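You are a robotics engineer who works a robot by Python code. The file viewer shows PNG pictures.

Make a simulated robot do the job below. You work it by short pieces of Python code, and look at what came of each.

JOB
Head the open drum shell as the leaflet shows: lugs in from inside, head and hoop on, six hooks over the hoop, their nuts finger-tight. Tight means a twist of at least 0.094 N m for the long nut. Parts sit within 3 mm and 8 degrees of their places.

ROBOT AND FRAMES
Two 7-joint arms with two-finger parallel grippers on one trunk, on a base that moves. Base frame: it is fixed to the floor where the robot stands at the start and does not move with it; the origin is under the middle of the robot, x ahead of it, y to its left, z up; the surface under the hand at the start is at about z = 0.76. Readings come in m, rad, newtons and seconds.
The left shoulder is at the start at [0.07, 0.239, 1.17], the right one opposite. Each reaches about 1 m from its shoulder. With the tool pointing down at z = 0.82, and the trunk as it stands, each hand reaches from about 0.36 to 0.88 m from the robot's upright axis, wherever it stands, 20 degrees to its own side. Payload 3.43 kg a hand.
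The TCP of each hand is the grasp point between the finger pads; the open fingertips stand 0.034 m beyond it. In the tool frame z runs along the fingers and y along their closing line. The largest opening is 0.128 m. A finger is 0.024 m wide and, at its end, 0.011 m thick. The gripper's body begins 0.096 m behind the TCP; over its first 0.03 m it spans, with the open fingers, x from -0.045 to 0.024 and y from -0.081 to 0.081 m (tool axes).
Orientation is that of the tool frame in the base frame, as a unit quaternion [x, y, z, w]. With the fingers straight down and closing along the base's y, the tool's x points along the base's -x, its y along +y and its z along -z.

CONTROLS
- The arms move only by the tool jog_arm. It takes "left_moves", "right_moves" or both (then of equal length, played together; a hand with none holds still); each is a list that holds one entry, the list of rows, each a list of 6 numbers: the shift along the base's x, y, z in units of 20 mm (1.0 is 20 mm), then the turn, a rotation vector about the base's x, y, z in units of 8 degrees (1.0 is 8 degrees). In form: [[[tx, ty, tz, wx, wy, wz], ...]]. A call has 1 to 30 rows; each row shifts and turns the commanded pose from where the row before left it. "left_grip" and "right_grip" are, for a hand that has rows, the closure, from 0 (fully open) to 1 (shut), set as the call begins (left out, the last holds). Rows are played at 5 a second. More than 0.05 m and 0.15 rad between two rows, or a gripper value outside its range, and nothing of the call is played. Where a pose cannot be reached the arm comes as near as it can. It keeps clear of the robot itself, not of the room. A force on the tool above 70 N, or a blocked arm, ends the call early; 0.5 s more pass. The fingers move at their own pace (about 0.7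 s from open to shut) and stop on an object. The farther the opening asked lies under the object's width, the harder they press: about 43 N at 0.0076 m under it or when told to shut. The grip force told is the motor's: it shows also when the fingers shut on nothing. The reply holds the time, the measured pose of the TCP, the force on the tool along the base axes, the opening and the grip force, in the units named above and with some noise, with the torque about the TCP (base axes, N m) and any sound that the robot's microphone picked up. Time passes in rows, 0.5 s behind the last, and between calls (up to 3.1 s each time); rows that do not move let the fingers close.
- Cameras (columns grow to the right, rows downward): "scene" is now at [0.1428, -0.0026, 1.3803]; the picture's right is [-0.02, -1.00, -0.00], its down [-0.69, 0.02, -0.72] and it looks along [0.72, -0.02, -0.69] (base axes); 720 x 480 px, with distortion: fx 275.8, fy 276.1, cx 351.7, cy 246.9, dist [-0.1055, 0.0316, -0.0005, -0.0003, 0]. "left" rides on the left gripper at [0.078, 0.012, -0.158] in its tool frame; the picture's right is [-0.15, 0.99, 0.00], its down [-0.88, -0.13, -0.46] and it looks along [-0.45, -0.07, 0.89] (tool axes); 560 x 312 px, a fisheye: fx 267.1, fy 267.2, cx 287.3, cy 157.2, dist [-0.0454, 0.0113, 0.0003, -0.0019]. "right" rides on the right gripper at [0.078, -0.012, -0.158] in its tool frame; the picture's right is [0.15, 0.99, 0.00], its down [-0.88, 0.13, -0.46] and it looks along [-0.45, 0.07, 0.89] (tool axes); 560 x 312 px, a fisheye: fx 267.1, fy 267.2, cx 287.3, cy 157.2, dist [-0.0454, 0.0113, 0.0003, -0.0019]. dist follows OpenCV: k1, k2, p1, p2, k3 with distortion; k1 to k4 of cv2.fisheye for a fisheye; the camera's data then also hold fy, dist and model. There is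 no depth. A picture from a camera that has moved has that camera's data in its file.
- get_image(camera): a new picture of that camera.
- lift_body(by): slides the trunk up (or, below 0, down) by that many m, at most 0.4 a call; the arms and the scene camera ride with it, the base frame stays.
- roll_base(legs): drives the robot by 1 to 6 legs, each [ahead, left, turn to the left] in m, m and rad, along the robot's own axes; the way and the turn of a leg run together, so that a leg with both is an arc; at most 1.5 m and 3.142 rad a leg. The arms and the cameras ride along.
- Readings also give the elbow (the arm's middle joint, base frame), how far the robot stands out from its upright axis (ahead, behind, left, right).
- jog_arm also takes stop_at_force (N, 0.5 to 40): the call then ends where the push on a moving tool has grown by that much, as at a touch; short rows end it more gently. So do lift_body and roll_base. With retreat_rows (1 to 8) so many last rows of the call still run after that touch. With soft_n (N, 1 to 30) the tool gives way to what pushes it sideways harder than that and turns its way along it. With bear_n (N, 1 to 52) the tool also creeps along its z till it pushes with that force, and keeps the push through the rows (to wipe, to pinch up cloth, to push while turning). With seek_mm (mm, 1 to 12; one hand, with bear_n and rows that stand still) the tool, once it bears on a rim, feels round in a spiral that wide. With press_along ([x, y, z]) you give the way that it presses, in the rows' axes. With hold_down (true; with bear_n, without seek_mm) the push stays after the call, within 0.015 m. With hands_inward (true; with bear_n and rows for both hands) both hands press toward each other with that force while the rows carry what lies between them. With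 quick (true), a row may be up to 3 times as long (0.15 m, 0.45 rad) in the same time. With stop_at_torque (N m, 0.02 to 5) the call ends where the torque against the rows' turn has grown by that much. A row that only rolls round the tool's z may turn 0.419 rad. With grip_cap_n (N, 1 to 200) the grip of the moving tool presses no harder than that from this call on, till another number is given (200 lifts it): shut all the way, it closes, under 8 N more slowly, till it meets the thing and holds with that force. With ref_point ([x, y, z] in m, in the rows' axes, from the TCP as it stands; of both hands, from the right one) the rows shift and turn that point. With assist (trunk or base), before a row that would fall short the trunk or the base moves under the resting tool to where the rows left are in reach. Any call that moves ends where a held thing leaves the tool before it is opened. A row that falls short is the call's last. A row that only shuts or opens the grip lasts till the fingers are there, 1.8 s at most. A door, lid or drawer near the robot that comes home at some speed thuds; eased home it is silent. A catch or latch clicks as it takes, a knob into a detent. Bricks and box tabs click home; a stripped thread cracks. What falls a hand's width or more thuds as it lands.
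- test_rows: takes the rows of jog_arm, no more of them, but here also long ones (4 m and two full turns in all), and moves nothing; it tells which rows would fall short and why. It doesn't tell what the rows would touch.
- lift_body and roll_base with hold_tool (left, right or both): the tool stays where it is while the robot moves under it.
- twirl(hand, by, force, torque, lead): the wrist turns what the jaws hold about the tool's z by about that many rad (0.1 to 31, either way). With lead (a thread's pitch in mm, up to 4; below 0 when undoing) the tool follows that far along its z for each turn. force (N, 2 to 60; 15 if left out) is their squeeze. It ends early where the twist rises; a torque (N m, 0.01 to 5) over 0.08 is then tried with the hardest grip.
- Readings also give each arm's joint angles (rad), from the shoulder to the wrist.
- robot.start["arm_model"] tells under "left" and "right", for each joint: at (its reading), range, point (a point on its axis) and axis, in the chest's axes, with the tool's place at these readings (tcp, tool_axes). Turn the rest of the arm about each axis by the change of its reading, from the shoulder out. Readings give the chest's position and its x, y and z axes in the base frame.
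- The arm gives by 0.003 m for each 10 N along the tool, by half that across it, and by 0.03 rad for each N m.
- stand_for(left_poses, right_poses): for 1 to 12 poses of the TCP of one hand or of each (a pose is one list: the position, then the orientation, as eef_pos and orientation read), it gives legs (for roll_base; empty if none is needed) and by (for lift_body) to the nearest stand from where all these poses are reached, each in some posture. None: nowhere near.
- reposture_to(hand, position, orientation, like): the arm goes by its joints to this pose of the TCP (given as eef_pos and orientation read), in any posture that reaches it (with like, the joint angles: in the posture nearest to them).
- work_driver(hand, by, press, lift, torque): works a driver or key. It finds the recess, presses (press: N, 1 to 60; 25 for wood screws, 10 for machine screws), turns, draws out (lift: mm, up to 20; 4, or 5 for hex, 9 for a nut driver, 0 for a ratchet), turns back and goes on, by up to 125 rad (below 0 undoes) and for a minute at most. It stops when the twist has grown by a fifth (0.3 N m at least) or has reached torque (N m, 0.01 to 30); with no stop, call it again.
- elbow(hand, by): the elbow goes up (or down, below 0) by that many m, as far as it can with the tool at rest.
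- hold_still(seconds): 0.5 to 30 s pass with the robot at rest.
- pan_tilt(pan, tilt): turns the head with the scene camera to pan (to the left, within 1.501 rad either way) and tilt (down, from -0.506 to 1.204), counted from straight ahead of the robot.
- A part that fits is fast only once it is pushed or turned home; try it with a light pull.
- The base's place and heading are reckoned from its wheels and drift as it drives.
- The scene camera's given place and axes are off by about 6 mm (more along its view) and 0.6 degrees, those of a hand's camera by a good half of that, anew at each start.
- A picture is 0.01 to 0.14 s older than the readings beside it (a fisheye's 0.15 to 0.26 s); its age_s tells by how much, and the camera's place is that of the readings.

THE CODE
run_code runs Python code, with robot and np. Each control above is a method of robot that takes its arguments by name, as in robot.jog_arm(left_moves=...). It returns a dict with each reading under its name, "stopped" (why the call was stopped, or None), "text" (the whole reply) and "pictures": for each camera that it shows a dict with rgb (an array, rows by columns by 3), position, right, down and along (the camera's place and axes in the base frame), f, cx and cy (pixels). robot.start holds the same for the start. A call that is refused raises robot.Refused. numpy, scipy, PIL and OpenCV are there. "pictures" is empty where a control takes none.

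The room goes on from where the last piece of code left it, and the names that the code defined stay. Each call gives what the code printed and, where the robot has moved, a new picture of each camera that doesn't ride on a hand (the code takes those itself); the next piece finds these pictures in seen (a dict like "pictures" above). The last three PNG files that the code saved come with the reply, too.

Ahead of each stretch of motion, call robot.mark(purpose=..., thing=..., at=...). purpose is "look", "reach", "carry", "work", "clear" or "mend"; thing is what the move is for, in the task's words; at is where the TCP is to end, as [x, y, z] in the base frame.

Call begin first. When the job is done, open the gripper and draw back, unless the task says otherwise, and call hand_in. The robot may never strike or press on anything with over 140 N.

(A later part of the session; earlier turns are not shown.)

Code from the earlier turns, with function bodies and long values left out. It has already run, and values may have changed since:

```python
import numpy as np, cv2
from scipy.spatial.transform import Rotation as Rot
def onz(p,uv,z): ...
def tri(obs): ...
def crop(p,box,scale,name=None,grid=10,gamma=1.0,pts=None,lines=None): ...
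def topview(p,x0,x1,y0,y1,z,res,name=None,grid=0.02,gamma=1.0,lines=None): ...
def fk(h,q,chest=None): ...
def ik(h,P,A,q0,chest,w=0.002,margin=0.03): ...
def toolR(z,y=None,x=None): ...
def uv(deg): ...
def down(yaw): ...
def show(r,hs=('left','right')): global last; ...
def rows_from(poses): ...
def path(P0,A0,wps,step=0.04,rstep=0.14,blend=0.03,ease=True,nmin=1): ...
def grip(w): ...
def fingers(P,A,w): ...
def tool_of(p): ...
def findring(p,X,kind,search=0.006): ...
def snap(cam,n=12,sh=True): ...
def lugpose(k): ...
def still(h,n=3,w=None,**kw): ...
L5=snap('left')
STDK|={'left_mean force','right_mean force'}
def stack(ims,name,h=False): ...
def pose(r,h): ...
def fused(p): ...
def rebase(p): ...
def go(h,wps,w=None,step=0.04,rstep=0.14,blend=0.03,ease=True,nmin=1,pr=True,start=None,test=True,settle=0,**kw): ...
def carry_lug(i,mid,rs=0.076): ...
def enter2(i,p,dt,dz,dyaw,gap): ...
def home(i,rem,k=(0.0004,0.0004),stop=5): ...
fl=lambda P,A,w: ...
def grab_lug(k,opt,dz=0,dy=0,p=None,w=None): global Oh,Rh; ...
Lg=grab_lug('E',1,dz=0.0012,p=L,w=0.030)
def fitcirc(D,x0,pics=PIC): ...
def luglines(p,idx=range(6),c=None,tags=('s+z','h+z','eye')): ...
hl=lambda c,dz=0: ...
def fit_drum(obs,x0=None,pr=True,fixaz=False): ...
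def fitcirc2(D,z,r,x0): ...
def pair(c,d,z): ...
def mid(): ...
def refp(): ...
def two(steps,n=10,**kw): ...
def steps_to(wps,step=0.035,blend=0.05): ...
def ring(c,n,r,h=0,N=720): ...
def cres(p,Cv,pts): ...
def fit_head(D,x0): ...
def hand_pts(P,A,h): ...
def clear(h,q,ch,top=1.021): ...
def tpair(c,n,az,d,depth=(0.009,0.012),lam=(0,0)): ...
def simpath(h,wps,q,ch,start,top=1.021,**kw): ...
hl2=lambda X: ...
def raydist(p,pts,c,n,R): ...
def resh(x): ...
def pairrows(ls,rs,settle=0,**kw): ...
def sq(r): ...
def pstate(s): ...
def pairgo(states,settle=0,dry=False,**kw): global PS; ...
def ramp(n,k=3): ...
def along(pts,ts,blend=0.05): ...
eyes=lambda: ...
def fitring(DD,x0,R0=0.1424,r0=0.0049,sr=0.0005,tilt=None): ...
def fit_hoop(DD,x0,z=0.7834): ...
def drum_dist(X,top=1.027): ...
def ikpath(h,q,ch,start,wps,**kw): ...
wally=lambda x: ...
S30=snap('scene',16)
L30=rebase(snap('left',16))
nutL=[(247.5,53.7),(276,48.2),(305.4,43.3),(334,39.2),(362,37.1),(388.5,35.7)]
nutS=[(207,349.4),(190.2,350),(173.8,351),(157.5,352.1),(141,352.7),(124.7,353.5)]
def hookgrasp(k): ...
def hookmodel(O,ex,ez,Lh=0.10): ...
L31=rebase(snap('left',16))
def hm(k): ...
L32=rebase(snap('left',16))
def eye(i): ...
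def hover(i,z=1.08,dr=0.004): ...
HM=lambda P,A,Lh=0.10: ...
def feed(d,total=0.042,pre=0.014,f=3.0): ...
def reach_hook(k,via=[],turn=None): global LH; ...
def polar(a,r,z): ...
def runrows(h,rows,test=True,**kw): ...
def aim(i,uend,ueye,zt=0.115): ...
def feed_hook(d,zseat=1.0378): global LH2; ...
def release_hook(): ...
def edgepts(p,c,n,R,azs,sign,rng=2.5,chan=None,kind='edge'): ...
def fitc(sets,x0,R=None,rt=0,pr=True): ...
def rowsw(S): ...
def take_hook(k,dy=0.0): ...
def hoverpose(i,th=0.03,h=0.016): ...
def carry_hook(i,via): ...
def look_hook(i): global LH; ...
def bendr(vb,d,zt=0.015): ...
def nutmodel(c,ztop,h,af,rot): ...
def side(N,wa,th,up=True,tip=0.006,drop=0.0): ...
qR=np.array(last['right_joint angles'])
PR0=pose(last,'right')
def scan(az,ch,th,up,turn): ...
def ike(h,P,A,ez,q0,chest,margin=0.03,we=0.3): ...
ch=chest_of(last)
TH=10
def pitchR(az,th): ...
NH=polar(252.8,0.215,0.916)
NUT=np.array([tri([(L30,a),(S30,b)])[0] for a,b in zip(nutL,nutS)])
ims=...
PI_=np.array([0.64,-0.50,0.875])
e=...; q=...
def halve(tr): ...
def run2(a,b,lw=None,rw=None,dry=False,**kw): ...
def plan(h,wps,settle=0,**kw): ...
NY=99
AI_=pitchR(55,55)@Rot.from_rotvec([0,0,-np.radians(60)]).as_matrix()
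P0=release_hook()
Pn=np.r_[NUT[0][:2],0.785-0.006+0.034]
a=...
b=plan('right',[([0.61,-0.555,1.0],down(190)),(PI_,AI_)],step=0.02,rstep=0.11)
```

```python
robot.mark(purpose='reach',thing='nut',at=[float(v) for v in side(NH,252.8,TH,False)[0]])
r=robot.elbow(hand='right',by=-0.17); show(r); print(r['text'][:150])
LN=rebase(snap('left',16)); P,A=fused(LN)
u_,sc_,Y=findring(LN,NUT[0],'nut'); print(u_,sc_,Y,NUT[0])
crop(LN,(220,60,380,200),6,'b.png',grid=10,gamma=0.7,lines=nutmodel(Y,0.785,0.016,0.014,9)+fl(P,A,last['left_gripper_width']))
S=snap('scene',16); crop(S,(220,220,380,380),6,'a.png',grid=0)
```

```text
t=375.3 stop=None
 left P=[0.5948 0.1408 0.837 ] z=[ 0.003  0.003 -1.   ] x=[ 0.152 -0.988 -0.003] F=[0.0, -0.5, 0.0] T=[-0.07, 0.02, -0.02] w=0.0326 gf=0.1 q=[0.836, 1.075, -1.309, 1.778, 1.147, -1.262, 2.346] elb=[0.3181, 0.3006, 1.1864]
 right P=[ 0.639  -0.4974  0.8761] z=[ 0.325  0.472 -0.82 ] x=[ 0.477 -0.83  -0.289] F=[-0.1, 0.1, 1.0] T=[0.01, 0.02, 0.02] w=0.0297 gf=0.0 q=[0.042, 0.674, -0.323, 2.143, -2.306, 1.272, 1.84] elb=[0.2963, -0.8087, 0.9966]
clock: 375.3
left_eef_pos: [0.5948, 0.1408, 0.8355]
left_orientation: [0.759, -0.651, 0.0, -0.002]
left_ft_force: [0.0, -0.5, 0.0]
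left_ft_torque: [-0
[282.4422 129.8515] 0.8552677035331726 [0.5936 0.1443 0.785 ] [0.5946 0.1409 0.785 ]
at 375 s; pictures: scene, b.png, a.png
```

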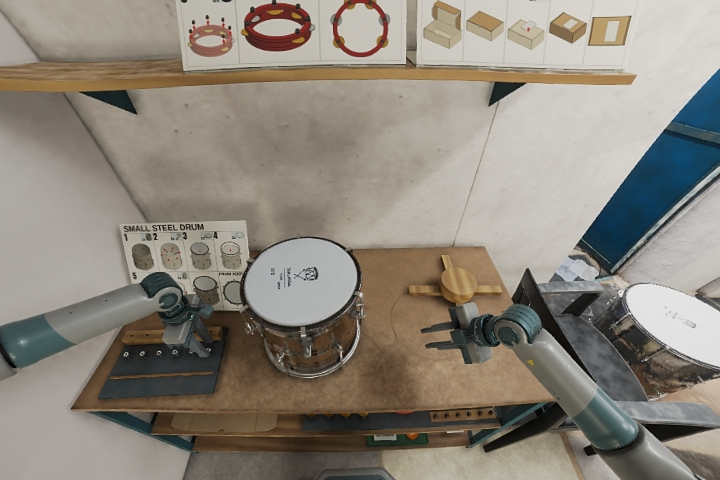

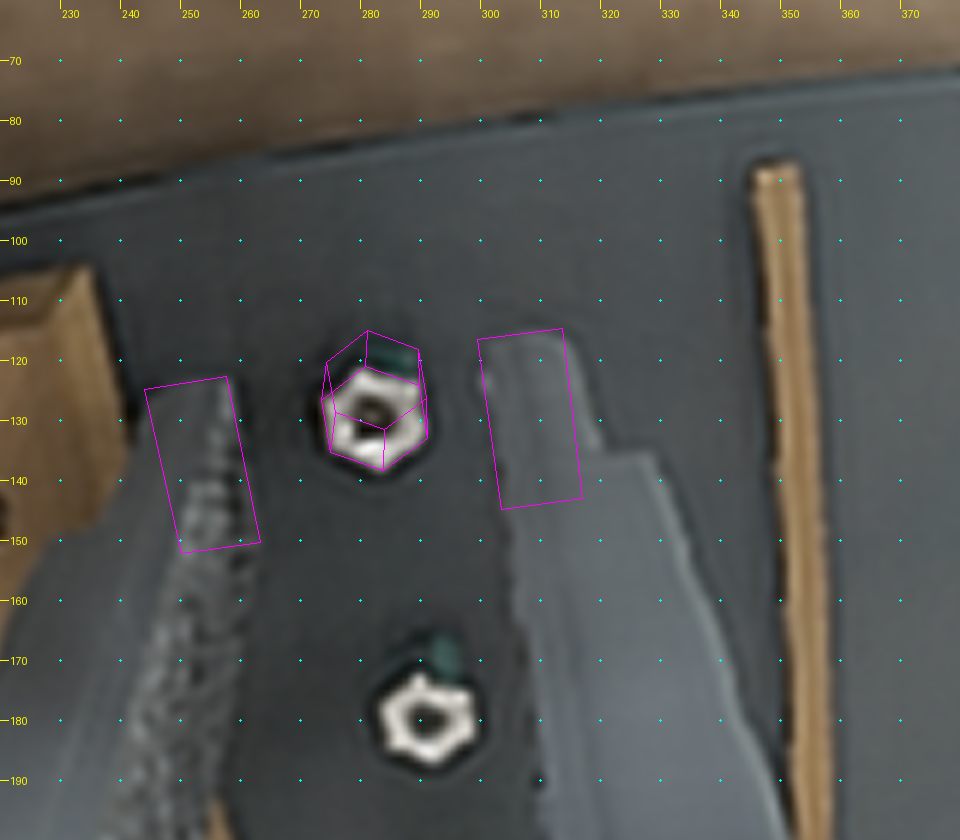

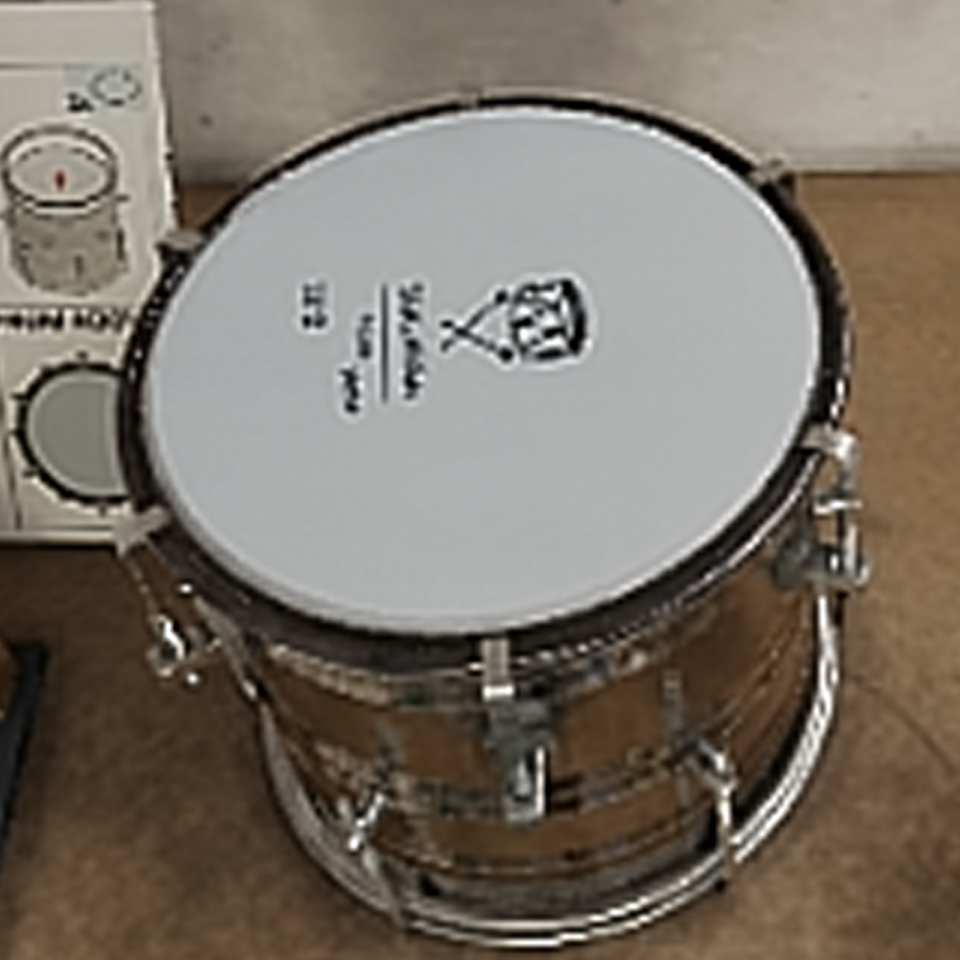

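```python
for k in (0,1):
    obs=[]
    for p in (LN,L31,L32,L30,L5,Lg):
        u_,sc_,Y=findring(p,NUT[k]+[0,0.002,0],'nut'); obs.append((p,tuple(u_))); print(np.round(u_,1),round(sc_,2),Y,np.round(p['position'],3))
    print(tri(obs[:3])); print(tri(obs[:4]))
T1=onz(LN,(282.4,129.9),0.786)[0];T2=onz(LN,(291.5,180),0.786)[0]; print(np.linalg.norm(T1-T2))
```

```text
[282.4 129.9] 0.86 [0.5936 0.1443 0.785 ] [0.59  0.062 0.997]
[277.6  58.8] 0.77 [0.5944 0.1415 0.785 ] [0.565 0.152 1.079]
[275.7  62.1] 0.89 [0.5942 0.1423 0.785 ] [0.565 0.152 1.046]
[247.4  53.9] 0.81 [0.5954 0.1405 0.785 ] [0.561 0.206 1.247]
[106.7 212.2] 0.87 [0.5888 0.1369 0.785 ] [0.483 0.355 0.975]
[406.1 188.3] 0.89 [0.5932 0.1389 0.785 ] [0.487 0.263 0.968]
(array([0.5937, 0.1421, 0.7907]), [[-0.2, 0.0], [0.4, -0.2], [-0.4, 0.1]])
(array([0.5939, 0.1419, 0.7916]), [[-0.5, 0.1], [0.1, 0.1], [-0.7, 0.5], [0.2, -0.6]])
[291.2 180.1] 0.89 [0.5857 0.1945 0.785 ] [0.59  0.062 0.997]
[323.3  52.2] 0.87 [0.5863 0.1913 0.785 ] [0.565 0.152 1.079]
[327.   55.2] 0.82 [0.5863 0.1921 0.785 ] [0.565 0.152 1.046]
[276.2  48.3] 0.72 [0.5875 0.1901 0.785 ] [0.561 0.206 1.247]
[136.4 203.4] 0.89 [0.5819 0.1865 0.785 ] [0.483 0.355 0.975]
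[409.  136.5] 0.8 [0.5849 0.1887 0.785 ] [0.487 0.263 0.968]
(array([0.5858, 0.1908, 0.7909]), [[-0.0, 0.0], [0.3, -0.0], [-0.4, 0.0]])
(array([0.5861, 0.1905, 0.7915]), [[-0.3, 0.2], [0.1, 0.3], [-0.6, 0.4], [0.1, -0.6]])
0.05043392659907205
at 375 s; pictures: none, as the robot has not moved
```

```python
ZN=0.791
NUT=np.array([(0.5937,0.1421,ZN),(0.5858,0.1908,ZN),(0.5778,0.2405,ZN),(0.5693,0.2898,ZN),(0.562,0.3398,ZN),(0.5545,0.3903,ZN)])
P,A=fused(LN); Pn=NUT[0]+[0,0,0.034-0.0065]
robot.mark(purpose='reach',thing='nut',at=[float(v) for v in Pn])
r=go('left',[(Pn,down(NY))],step=0.008,start=(P,A))
r=still('left',3,w=0.0,grip_cap_n=15)
LN2=rebase(snap('left',16)); P,A=fused(LN2); print(A.T@(NUT[0]-P))
crop(LN2,(250,100,320,170),10,'b.png',grid=10,gamma=0.7,lines=nutmodel(NUT[0],ZN,0.0185,0.0135,9))
```

```text
t=376.5 stop=None
 left P=[0.5927 0.1424 0.8195] z=[-0.002  0.004 -1.   ] x=[ 0.161 -0.987 -0.004] F=[0.8, 0.0, -0.1] T=[0.01, 0.01, 0.0] w=0.0326 gf=0.1 q=[0.812, 1.063, -1.312, 1.747, 1.131, -1.232, 2.342] elb=[0.3155, 0.298, 1.183]
t=378.6 stop=None
 left P=[0.5931 0.1424 0.8191] z=[-0.004  0.001 -1.   ] x=[ 0.161 -0.987 -0.002] F=[0.3, 0.7, 0.4] T=[0.05, 0.0, -0.02] w=0.0123 gf=13.1 q=[0.812, 1.059, -1.311, 1.742, 1.136, -1.234, 2.339] elb=[0.3197, 0.2944, 1.1798]
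[ 0.0006 -0.001   0.0279]
at 379 s; pictures: scene, b.png
```

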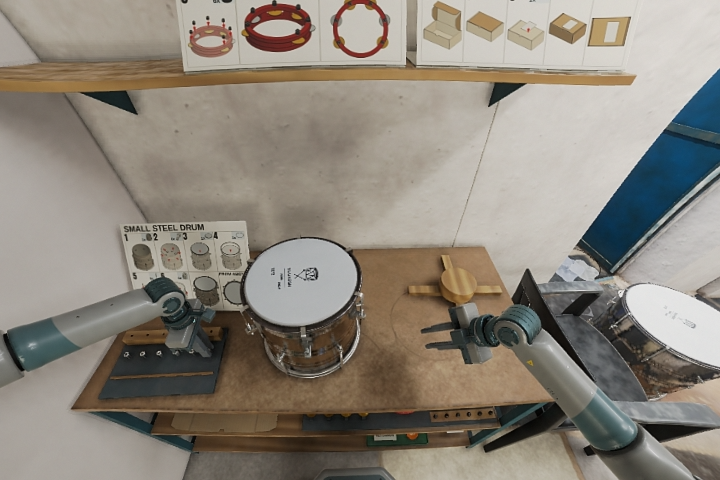

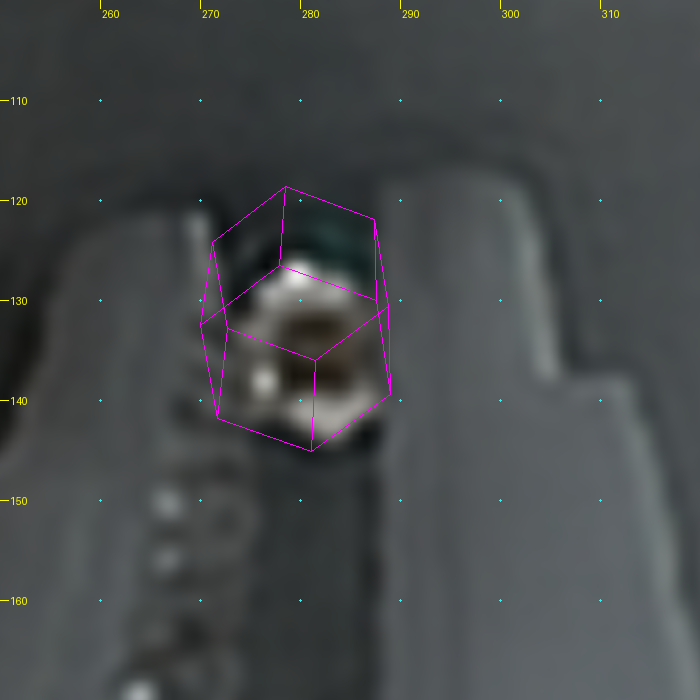

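```python
WA=252.8
NT=polar(WA,0.215,0.925)      # nut's top at the hand-over
PLh=NT+[0,0,0.028]; PRh,ARh=side(NT-[0,0,0.0095],WA,TH,False,tip=0.007)
robot.mark(purpose='carry',thing='nut',at=[float(v) for v in PLh])
P0,A0=pose(last,'left')
a=plan('left',[(P0+[0,0,0.05],None),([0.605,0.12,1.04],down(95)),([0.615,0.03,1.10],down(90)),(np.r_[PLh[:2],1.10],down(WA-180)),(PLh+[0,0,0.05],None)],step=0.04,blend=0.03)
a+=rows_from(path(PLh+[0,0,0.05],down(WA-180),[(PLh+[0,0,0.004],None)],step=0.015))+[[0.]*6]*3
b=plan('right',[(PRh,ARh)],step=0.015,rstep=0.09)
print(len(a),len(b))
r=run2(a,b)
LN=rebase(snap('left',16)); RN=rebase(snap('right',16)); SN=snap('scene',8)
Pl,Al=fused(LN); Pr,Ar=fused(RN); nt=Pl+Al@[0.0003,0,0.028]
nm=nutmodel(nt,nt[2],0.0185,0.013,WA+90)
stack([crop(LN,(230,80,340,190),6,grid=10,gamma=0.7,lines=nm+fingers(Pr,Ar,last['right_gripper_width'])),crop(RN,(230,90,340,200),6,grid=10,gamma=0.7,lines=nm+fl(Pl,Al,0.013))],'b.png',h=True)
crop(RN,(0,0,560,312),2.2,'a.png',grid=0,gamma=0.8)
print('nut top in right tool',Ar.T@(nt-Pr))
```

```text
30 15
t=380.6 stop=stopped in row 8 (left hand): the held thing left the tool; the commanded pose is now the measured one
 left P=[0.6062 0.1134 1.0367] z=[ 0.002 -0.004 -1.   ] x=[ 0.086 -0.996  0.004] F=[-0.5, 0.2, -0.4] T=[-0.06, 0.0, -0.02] w=0.0000 gf=33.6 q=[1.122, 1.133, -1.178, 2.012, 1.395, -1.63, 2.395] elb=[0.3288, 0.3143, 1.2568]
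 right P=[ 0.6333 -0.4503  0.8877] z=[ 0.256  0.737 -0.626] x=[ 0.275 -0.676 -0.683] F=[0.2, 0.1, -0.1] T=[0.0, 0.02, 0.0] w=0.0297 gf=0.1 q=[-0.009, 0.571, -0.211, 2.04, -1.977, 1.155, 1.887] elb=[0.2753, -0.7764, 0.9687]
nut top in right tool [-0.4705 -0.0181  0.3322]
at 381 s; pictures: scene, b.png, a.png
```

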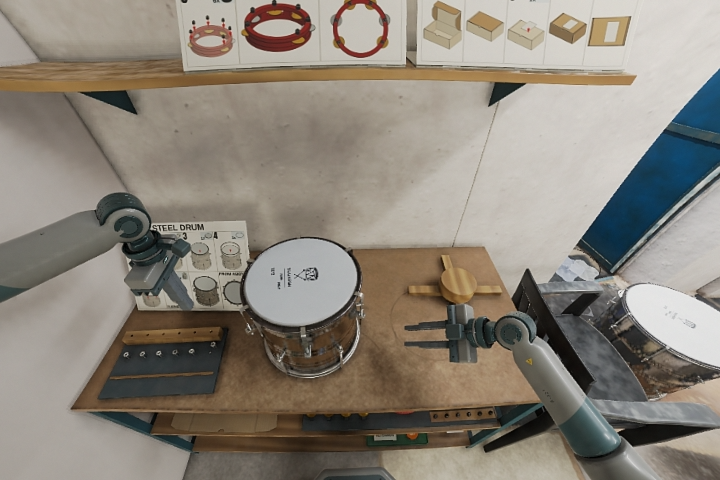

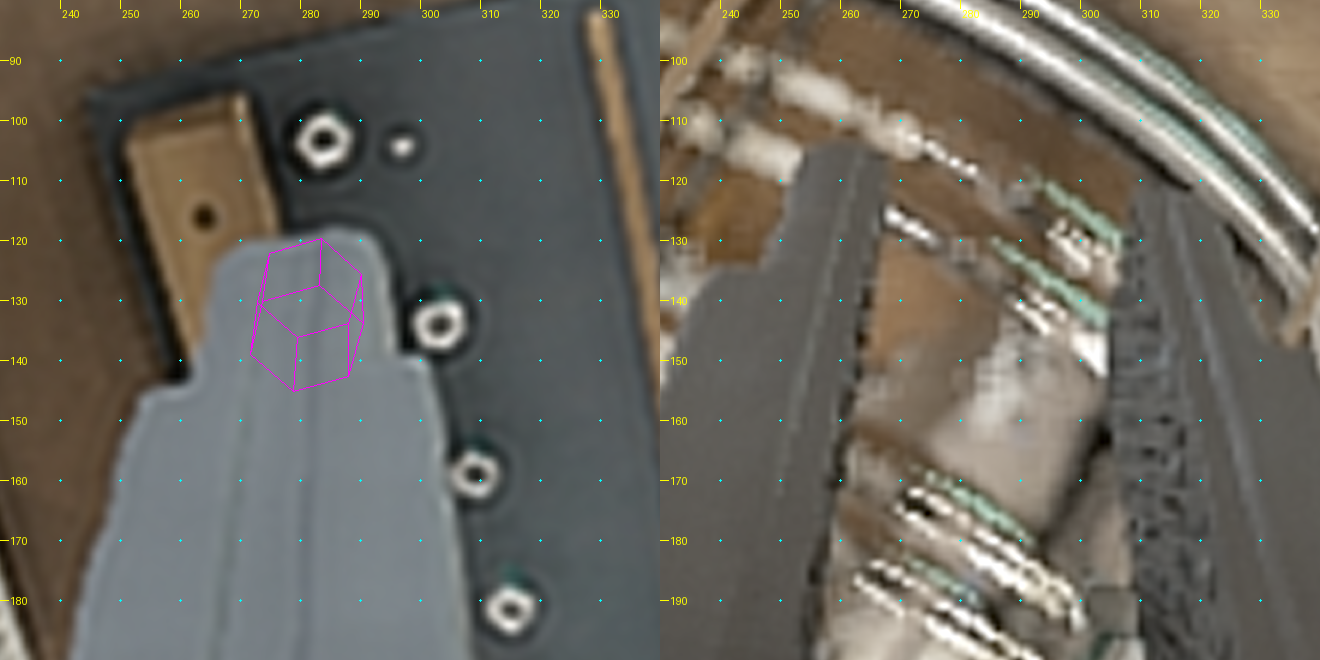

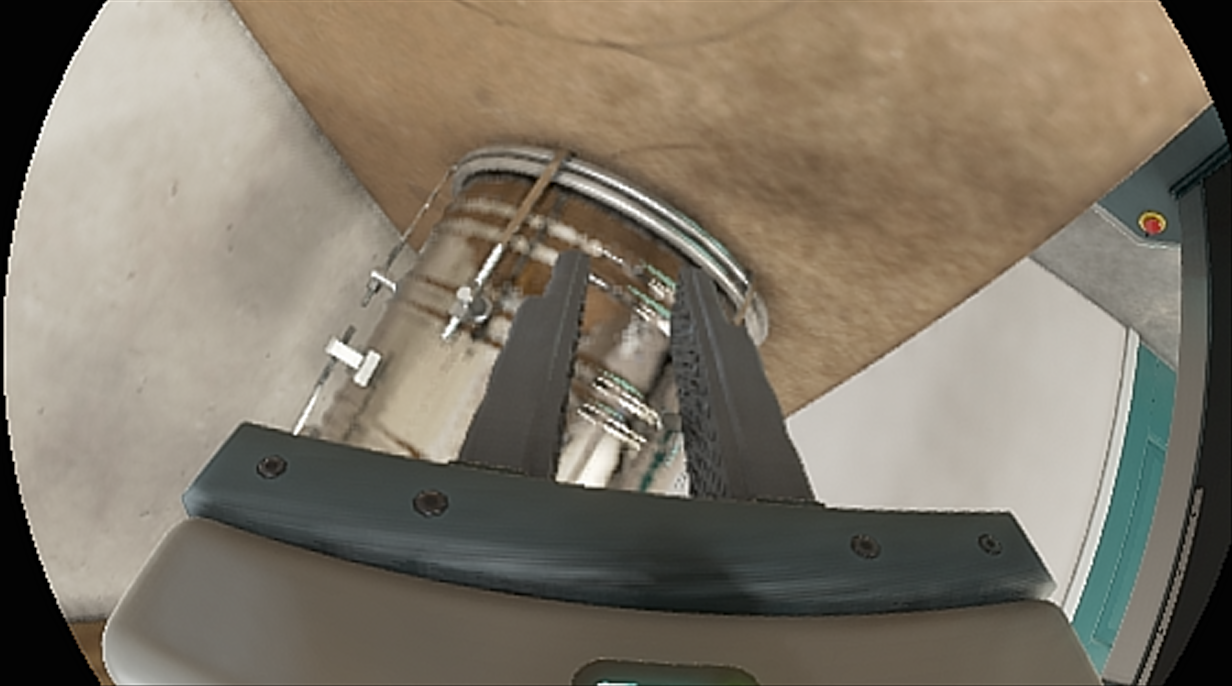

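```python
print({k:r[k] for k in r if k not in STDK}); print([l for l in r['text'].split('\n') if 'sound' in l or 'hear' in l or 'thud' in l])
LN=rebase(snap('left',32)); SN=snap('scene',32)
stack([crop(LN,(262,85,322,145),11,grid=10,gamma=0.6),crop(SN,(180,325,230,365),14,grid=10,gamma=0.6)],'b.png',h=True)
u_,sc_,Y=findring(LN,onz(LN,(284,103),ZN)[0],'nut'); print(u_,sc_,Y, onz(LN,(297,104.3),0.785))
```

```text
{'stopped in row 8 (left hand)': 'the held thing left the tool; the commanded pose is now the measured one'}
[]
[284.0254 103.3651] 0.9341073632240295 [0.6086 0.1456 0.791 ] [[0.5882 0.15   0.785 ]]
at 381 s; pictures: b.png
```

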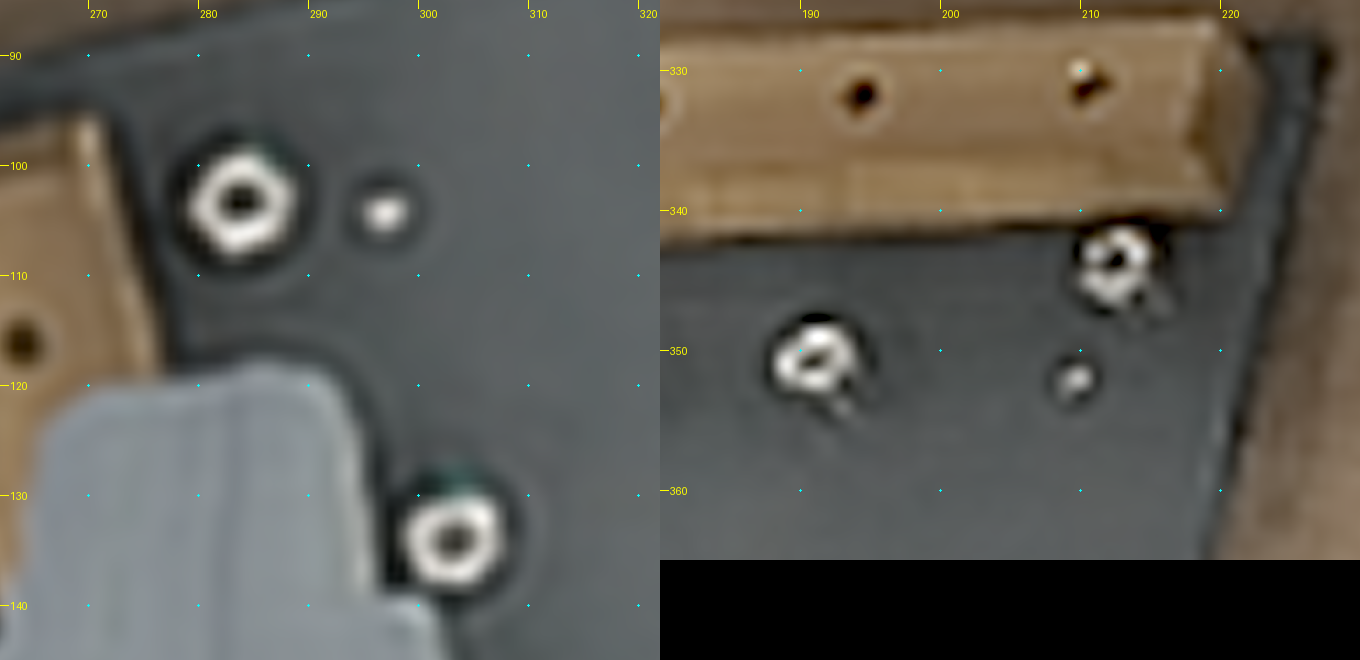

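```python
LNr=snap('left',32); print(tool_of(LNr)[0],pose(last,'left')[0])
for nm,u1,u2 in (('N1',(284,103.3),(212.5,343.6)),('pin',(296.9,104.3),(209.7,352)),('N2',(303.2,134),(191,350.6)),('hole0',(264,116.2),(210.6,331))):
    print(nm,tri([(LNr,u1),(SN,u2)]))
u_,sc_,Y=findring(LNr,onz(LNr,(284,103),ZN)[0],'nut'); print(u_,sc_,Y)
u2,sc_,Y2=findring(LNr,NUT[1],'nut'); print(u2,sc_,Y2)
stack([topview(LNr,y[0]-0.02,y[0]+0.02,y[1]-0.02,y[1]+0.02,ZN,0.0001,grid=0,gamma=0.7,lines=nutmodel(y,ZN,0.0185,0.013,9)[:1]) for y in (Y,Y2)],'a.png',h=True)
crop(LNr,(262,85,322,145),11,'b.png',grid=10,gamma=0.6)
```

```text
[0.6052 0.1128 1.0349] [0.6062 0.1134 1.0367]
N1 (array([0.612 , 0.1412, 0.7848]), [[-2.6, -3.2], [-2.3, 0.8]])
pin (array([0.5914, 0.1476, 0.7707]), [[-2.6, -3.4], [-2.5, 0.8]])
N2 (array([0.5827, 0.1938, 0.7902]), [[-1.8, -2.9], [-2.1, 0.4]])
hole0 (array([0.6441, 0.1557, 0.7998]), [[-2.8, -3.3], [-2.3, 0.8]])
[284.0253 103.3658] 0.9352039098739624 [0.6079 0.1452 0.791 ]
[303.2048 132.8372] 0.515029788017273 [0.58   0.1968 0.791 ]
at 381 s; pictures: a.png, b.png
```

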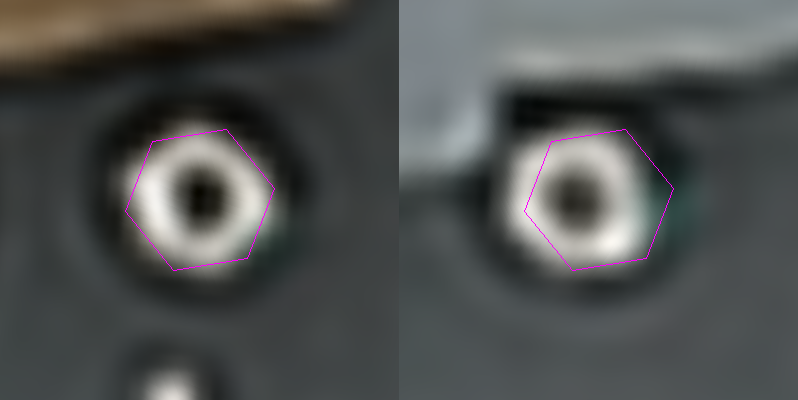

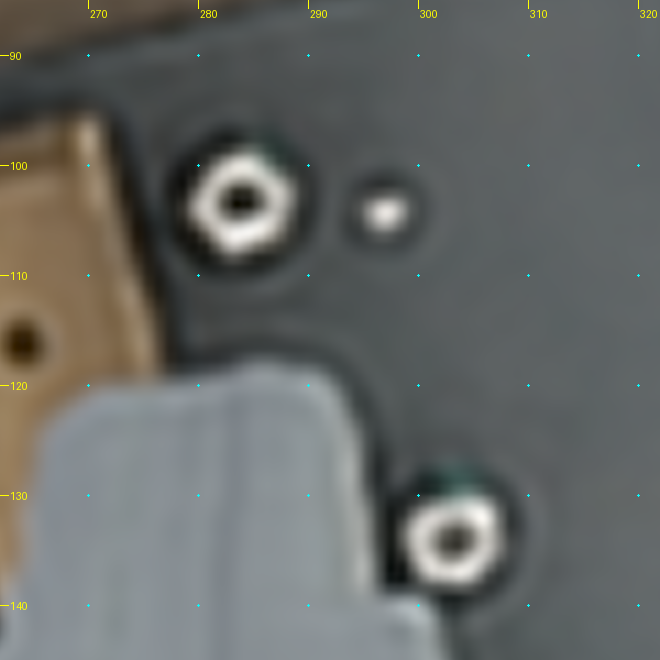

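```python
N1=np.array([0.6137,0.1377,0.789])
robot.mark(purpose='mend',thing='nut',at=[float(v) for v in N1+[0,0,0.026]])
r=go('left',[(N1+[0,0.01,0.12],down(25)),(N1+[0,0,0.05],down(18))],w=0.03,settle=4)
LN=rebase(snap('left',24)); SN=snap('scene',24); P,A=fused(LN)
u_,sc_,Y=findring(LN,N1,'nut'); print(u_,sc_,Y); u2,sc_,Y2=findring(LN,NUT[1],'nut'); print(u2,sc_,Y2)
stack([crop(LN,(240,80,370,170),7,grid=10,gamma=0.6),topview(LN,Y[0]-0.02,Y[0]+0.02,Y[1]-0.02,Y[1]+0.02,Y[2],0.0001,grid=0,gamma=0.7,lines=nutmodel(Y,Y[2],0.0185,0.013,-12)[:1])],'b.png',h=True)
```

```text
t=384.0 stop=None
 left P=[0.6142 0.1373 0.8354] z=[ 0.003 -0.004 -1.   ] x=[-0.951 -0.31  -0.001] F=[-0.1, -0.3, 0.1] T=[0.02, -0.04, -0.03] w=0.0300 gf=0.0 q=[0.922, 1.047, -1.396, 1.728, 1.18, -1.234, 0.932] elb=[0.3405, 0.2936, 1.194]
[278.9165 127.9888] 0.7944448590278625 [0.6145 0.1351 0.789 ]
[351.2538 108.336 ] 0.8638534545898438 [0.5864 0.1904 0.791 ]
at 384 s; pictures: scene, b.png
```

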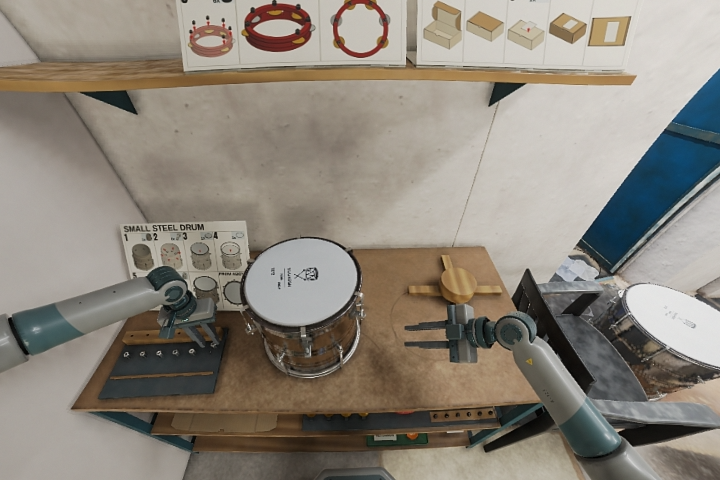

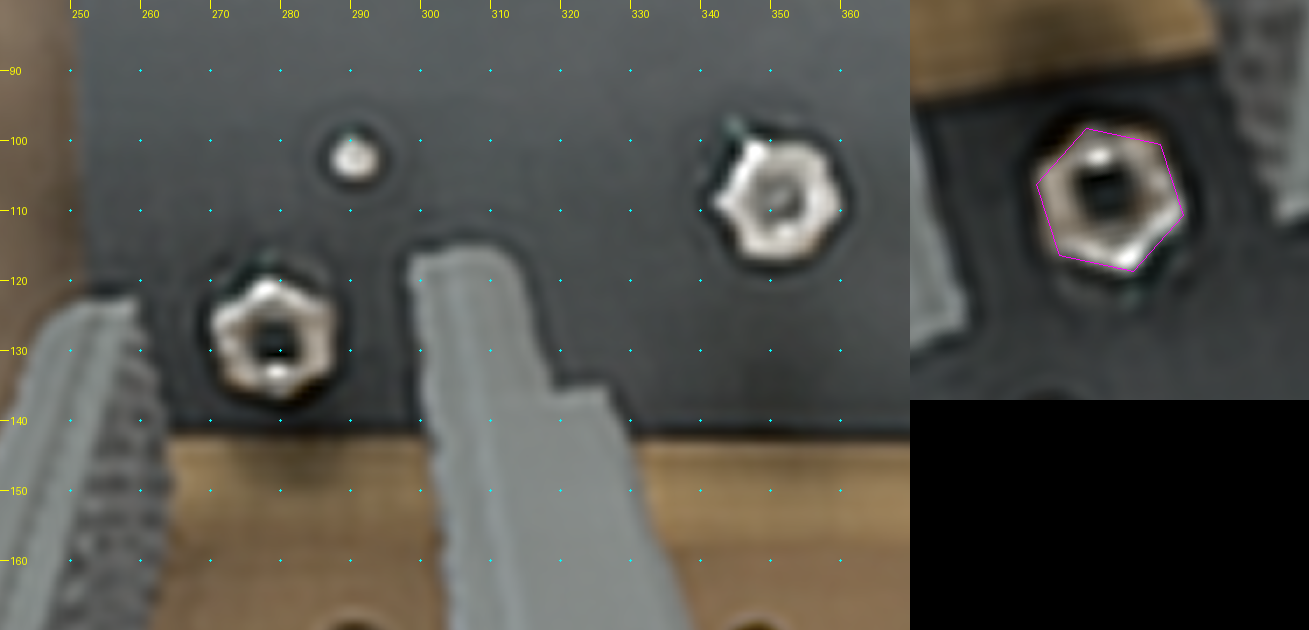

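```python
for z in (0.772,0.777,0.782,0.787): print(z,'stud',onz(LN,(290.3,102.7),z)[0])
print('block foot',onz(LN,[(270,142.3),(300,142.5),(350,143)],0.7725),'top edge',onz(LN,[(280,157.5),(350,158)],0.798))
crop(SN,(180,325,230,365),14,'a.png',grid=10,gamma=0.6,pts=[Y,NUT[1],[0.5937,0.1421,0.777]])
for nm,u1,u2 in (('N1',(278.9,128),(212.5,343.6)),('pin',(290.3,102.7),(209.7,352)),('N2',(351.2,108.3),(191,350.6))):
    print(nm,tri([(LN,u1),(SN,u2)]))
```

```text
0.772 stud [0.596  0.1417 0.772 ]
0.777 stud [0.5947 0.1414 0.777 ]
0.782 stud [0.5933 0.1411 0.782 ]
0.787 stud [0.5919 0.1409 0.787 ]
block foot [[0.636  0.1296 0.7725]
 [0.6317 0.1568 0.7725]
 [0.6241 0.2033 0.7725]] top edge [[0.637  0.1397 0.798 ]
 [0.6276 0.1987 0.798 ]]
N1 (array([0.6155, 0.1352, 0.7852]), [[0.1, -0.5], [0.0, -0.1]])
pin (array([0.5961, 0.142 , 0.769 ]), [[0.3, -0.8], [0.1, -0.2]])
N2 (array([0.5881, 0.193 , 0.7825]), [[0.3, -0.4], [0.1, -0.1]])
at 384 s; pictures: a.png
```

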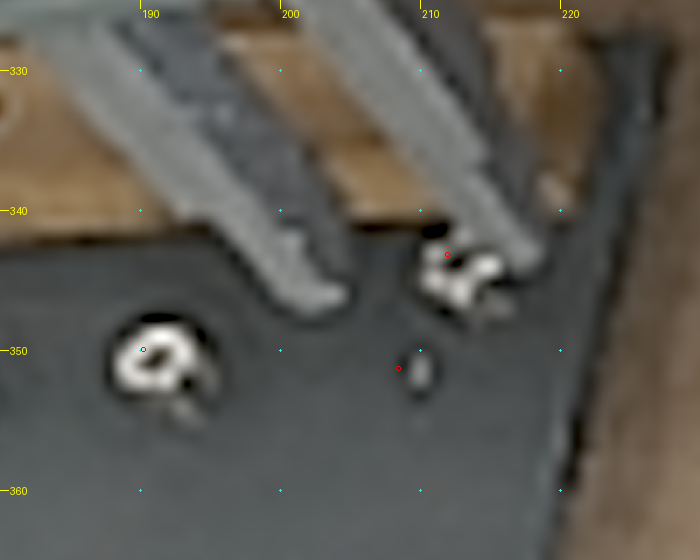

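```python
SN=snap('scene',48); P,A=fused(LN)
crop(SN,(186,328,224,360),26,'a.png',grid=5,gamma=0.6,lines=fingers(P,A,0.030)+nutmodel(NUT[1],0.791,0.0185,0.013,9))
# height from left pictures with the same hand orientation
for a_,b_ in ((L30,L31),(L30,L32),(L31,L32)):
    U=[[findring(p,NUT[k],'nut')[0] for k in (0,3)] for p in (a_,b_)]
    f_=lambda z:np.linalg.norm(onz(a_,U[0][0],z)-onz(a_,U[0][1],z))-np.linalg.norm(onz(b_,U[1][0],z)-onz(b_,U[1][1],z))
    from scipy.optimize import brentq
    z=brentq(f_,0.7,0.86); print(z,np.linalg.norm(onz(a_,U[0][0],z)-onz(a_,U[0][1],z))/3)
# all left views of N2, sorted by yaw
for p,nm in ((LN,'now'),(L31,'L31'),(L32,'L32'),(LN2,'LN2')):
    u_,sc_,Y_=findring(p,NUT[1],'nut'); print(nm,round(sc_,2),[np.round(onz(p,u_,z)[0][:2],4) for z in (0.785,0.788,0.791)])
```

```text
0.7857276302813025 0.05010068115479194
0.7851138801711787 0.05016733517594054
0.783333518043853 0.050509909354770045
now 0.86 [array([0.5879, 0.1922]), array([0.5871, 0.1913]), array([0.5864, 0.1904])]
L31 0.89 [array([0.5862, 0.1914]), array([0.586, 0.191]), array([0.5858, 0.1906])]
L32 0.85 [array([0.5863, 0.1921]), array([0.586 , 0.1917]), array([0.5858, 0.1912])]
LN2 0.63 [array([0.5861, 0.1948]), array([0.5861, 0.1928]), array([0.5862, 0.1908])]
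at 384 s; pictures: a.png
```

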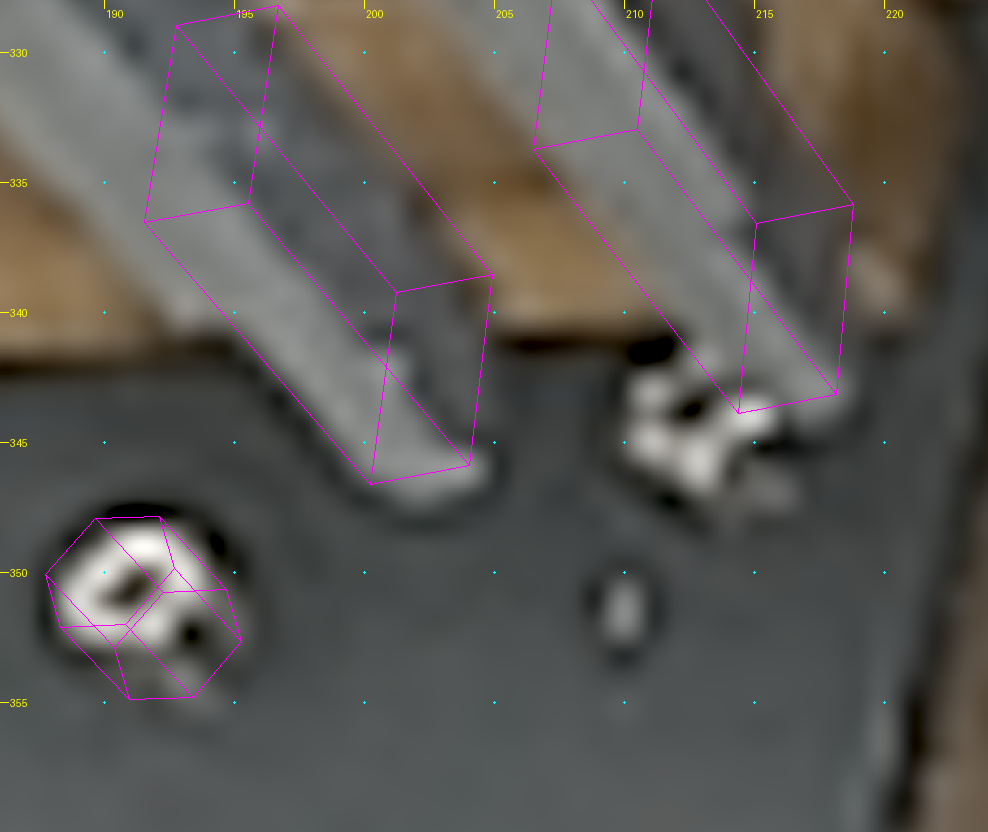

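```python
ZN=0.7865; N1=onz(LN,(278.9,128),ZN)[0]; print(N1)
Pn=np.r_[N1[:2],0.814]
r=go('left',[(Pn,down(16.5))],step=0.008,start=(P,A))
r=still('left',3,w=0.0,grip_cap_n=28)
r=go('left',[(pose(last,'left')[0]+[0,0,0.03],None)],step=0.008,settle=1)
LN2=rebase(snap('left',16)); P,A=fused(LN2); SN=snap('scene',32)
stack([crop(LN2,(250,100,320,170),10,grid=10,gamma=0.7,lines=nutmodel(P+A@[0,0,0.0275],(P+A@[0,0,0.0275])[2],0.016,0.013,-14)),crop(SN,(190,325,225,360),20,grid=5,gamma=0.6)],'b.png',h=True)
```

```text
[0.6155 0.1352 0.7865]
t=385.2 stop=None
 left P=[0.6133 0.1352 0.8137] z=[-0.002 -0.002 -1.   ] x=[-0.959 -0.283  0.002] F=[-1.3, 0.2, 0.3] T=[0.03, 0.0, -0.01] w=0.0300 gf=0.0 q=[0.895, 1.021, -1.405, 1.684, 1.166, -1.203, 0.895] elb=[0.3425, 0.29, 1.1816]
t=386.8 stop=None
 left P=[0.6133 0.135  0.8137] z=[ 0.005 -0.007 -1.   ] x=[-0.959 -0.283 -0.003] F=[-0.8, 0.1, -1.3] T=[0.03, 0.01, 0.0] w=0.0123 gf=22.4 q=[0.894, 1.025, -1.403, 1.689, 1.161, -1.197, 0.897] elb=[0.3393, 0.291, 1.1842]
t=388.1 stop=None
 left P=[0.6132 0.1372 0.8437] z=[ 0.005 -0.007 -1.   ] x=[-0.959 -0.283 -0.003] F=[0.9, 0.5, -1.0] T=[0.01, -0.01, 0.03] w=0.0123 gf=22.3 q=[0.923, 1.054, -1.382, 1.747, 1.183, -1.248, 0.909] elb=[0.3371, 0.297, 1.1962]
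at 388 s; pictures: scene, b.png
```

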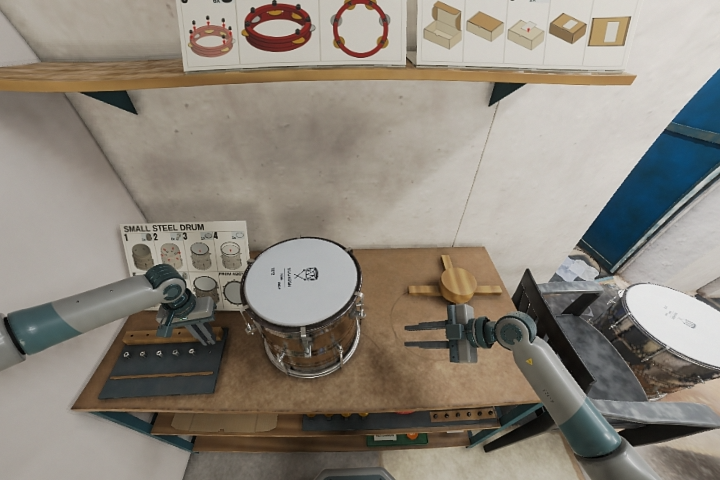

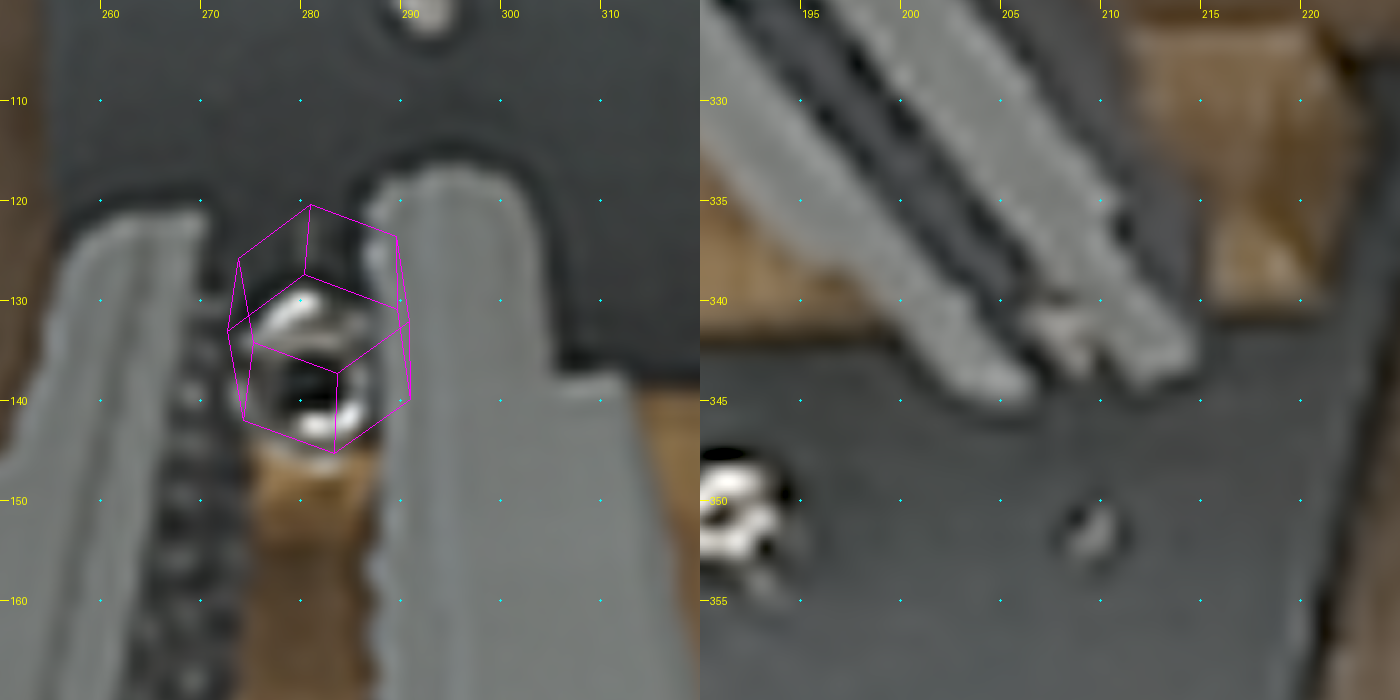

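```python
robot.mark(purpose='carry',thing='nut',at=[float(v) for v in PLh])
P0,A0=pose(last,'left'); PLh=NT+[0,0,0.028]+0.002*uv(WA)
a=plan('left',[([0.612,0.12,1.04],down(30)),([0.615,0.03,1.10],down(40)),(np.r_[PLh[:2],1.10],down(WA-180)),(PLh+[0,0,0.05],None)],step=0.035,blend=0.03)
a+=rows_from(path(PLh+[0,0,0.05],down(WA-180),[(PLh+[0,0,0.004],None)],step=0.015))+[[0.]*6]*3
b=plan('right',[(PRh,ARh)],step=0.012,rstep=0.07)
print(len(a),len(b))
r=run2(a,b)
def look_ho():
    global LN,RN,Pl,Al,Pr,Ar
    LN=rebase(snap('left',16)); RN=rebase(snap('right',24))
    Pl,Al=fused(LN); Pr,Ar=fused(RN); nt=Pl+Al@[-0.002,0,0.0275]
    nm=nutmodel(nt,nt[2],0.016,0.013,WA+90)
    stack([crop(LN,(240,90,330,180),7,grid=10,gamma=0.7,lines=fingers(Pr,Ar,last['right_gripper_width'])),crop(RN,(240,110,330,200),7,grid=10,gamma=0.7,lines=nm+fl(Pl,Al,0.013))],'b.png',h=True)
    print('nut top in right tool',Ar.T@(nt-Pr))
look_ho()
crop(RN,(0,0,560,312),2.2,'a.png',grid=0,gamma=0.8)
```

```text
32 12
t=396.1 stop=None
 left P=[ 0.6355 -0.3579  0.9578] z=[-0.007  0.002 -1.   ] x=[-0.295 -0.956 -0.   ] F=[-0.3, -0.9, 0.1] T=[-0.03, 0.04, 0.01] w=0.0123 gf=22.8 q=[1.267, 0.106, -1.59, 1.716, 1.271, -1.566, 2.782] elb=[0.5822, -0.0227, 1.2077]
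 right P=[ 0.6269 -0.3816  0.9078] z=[ 0.295  0.941 -0.168] x=[-0.046 -0.161 -0.986] F=[0.5, 0.9, -0.2] T=[0.03, 0.03, 0.03] w=0.0297 gf=0.0 q=[-0.103, 0.335, -0.106, 1.881, -1.552, 1.014, 1.861] elb=[0.2283, -0.6953, 0.9272]
nut top in right tool [-0.0268 -0.001   0.0231]
at 396 s; pictures: scene, b.png, a.png
```

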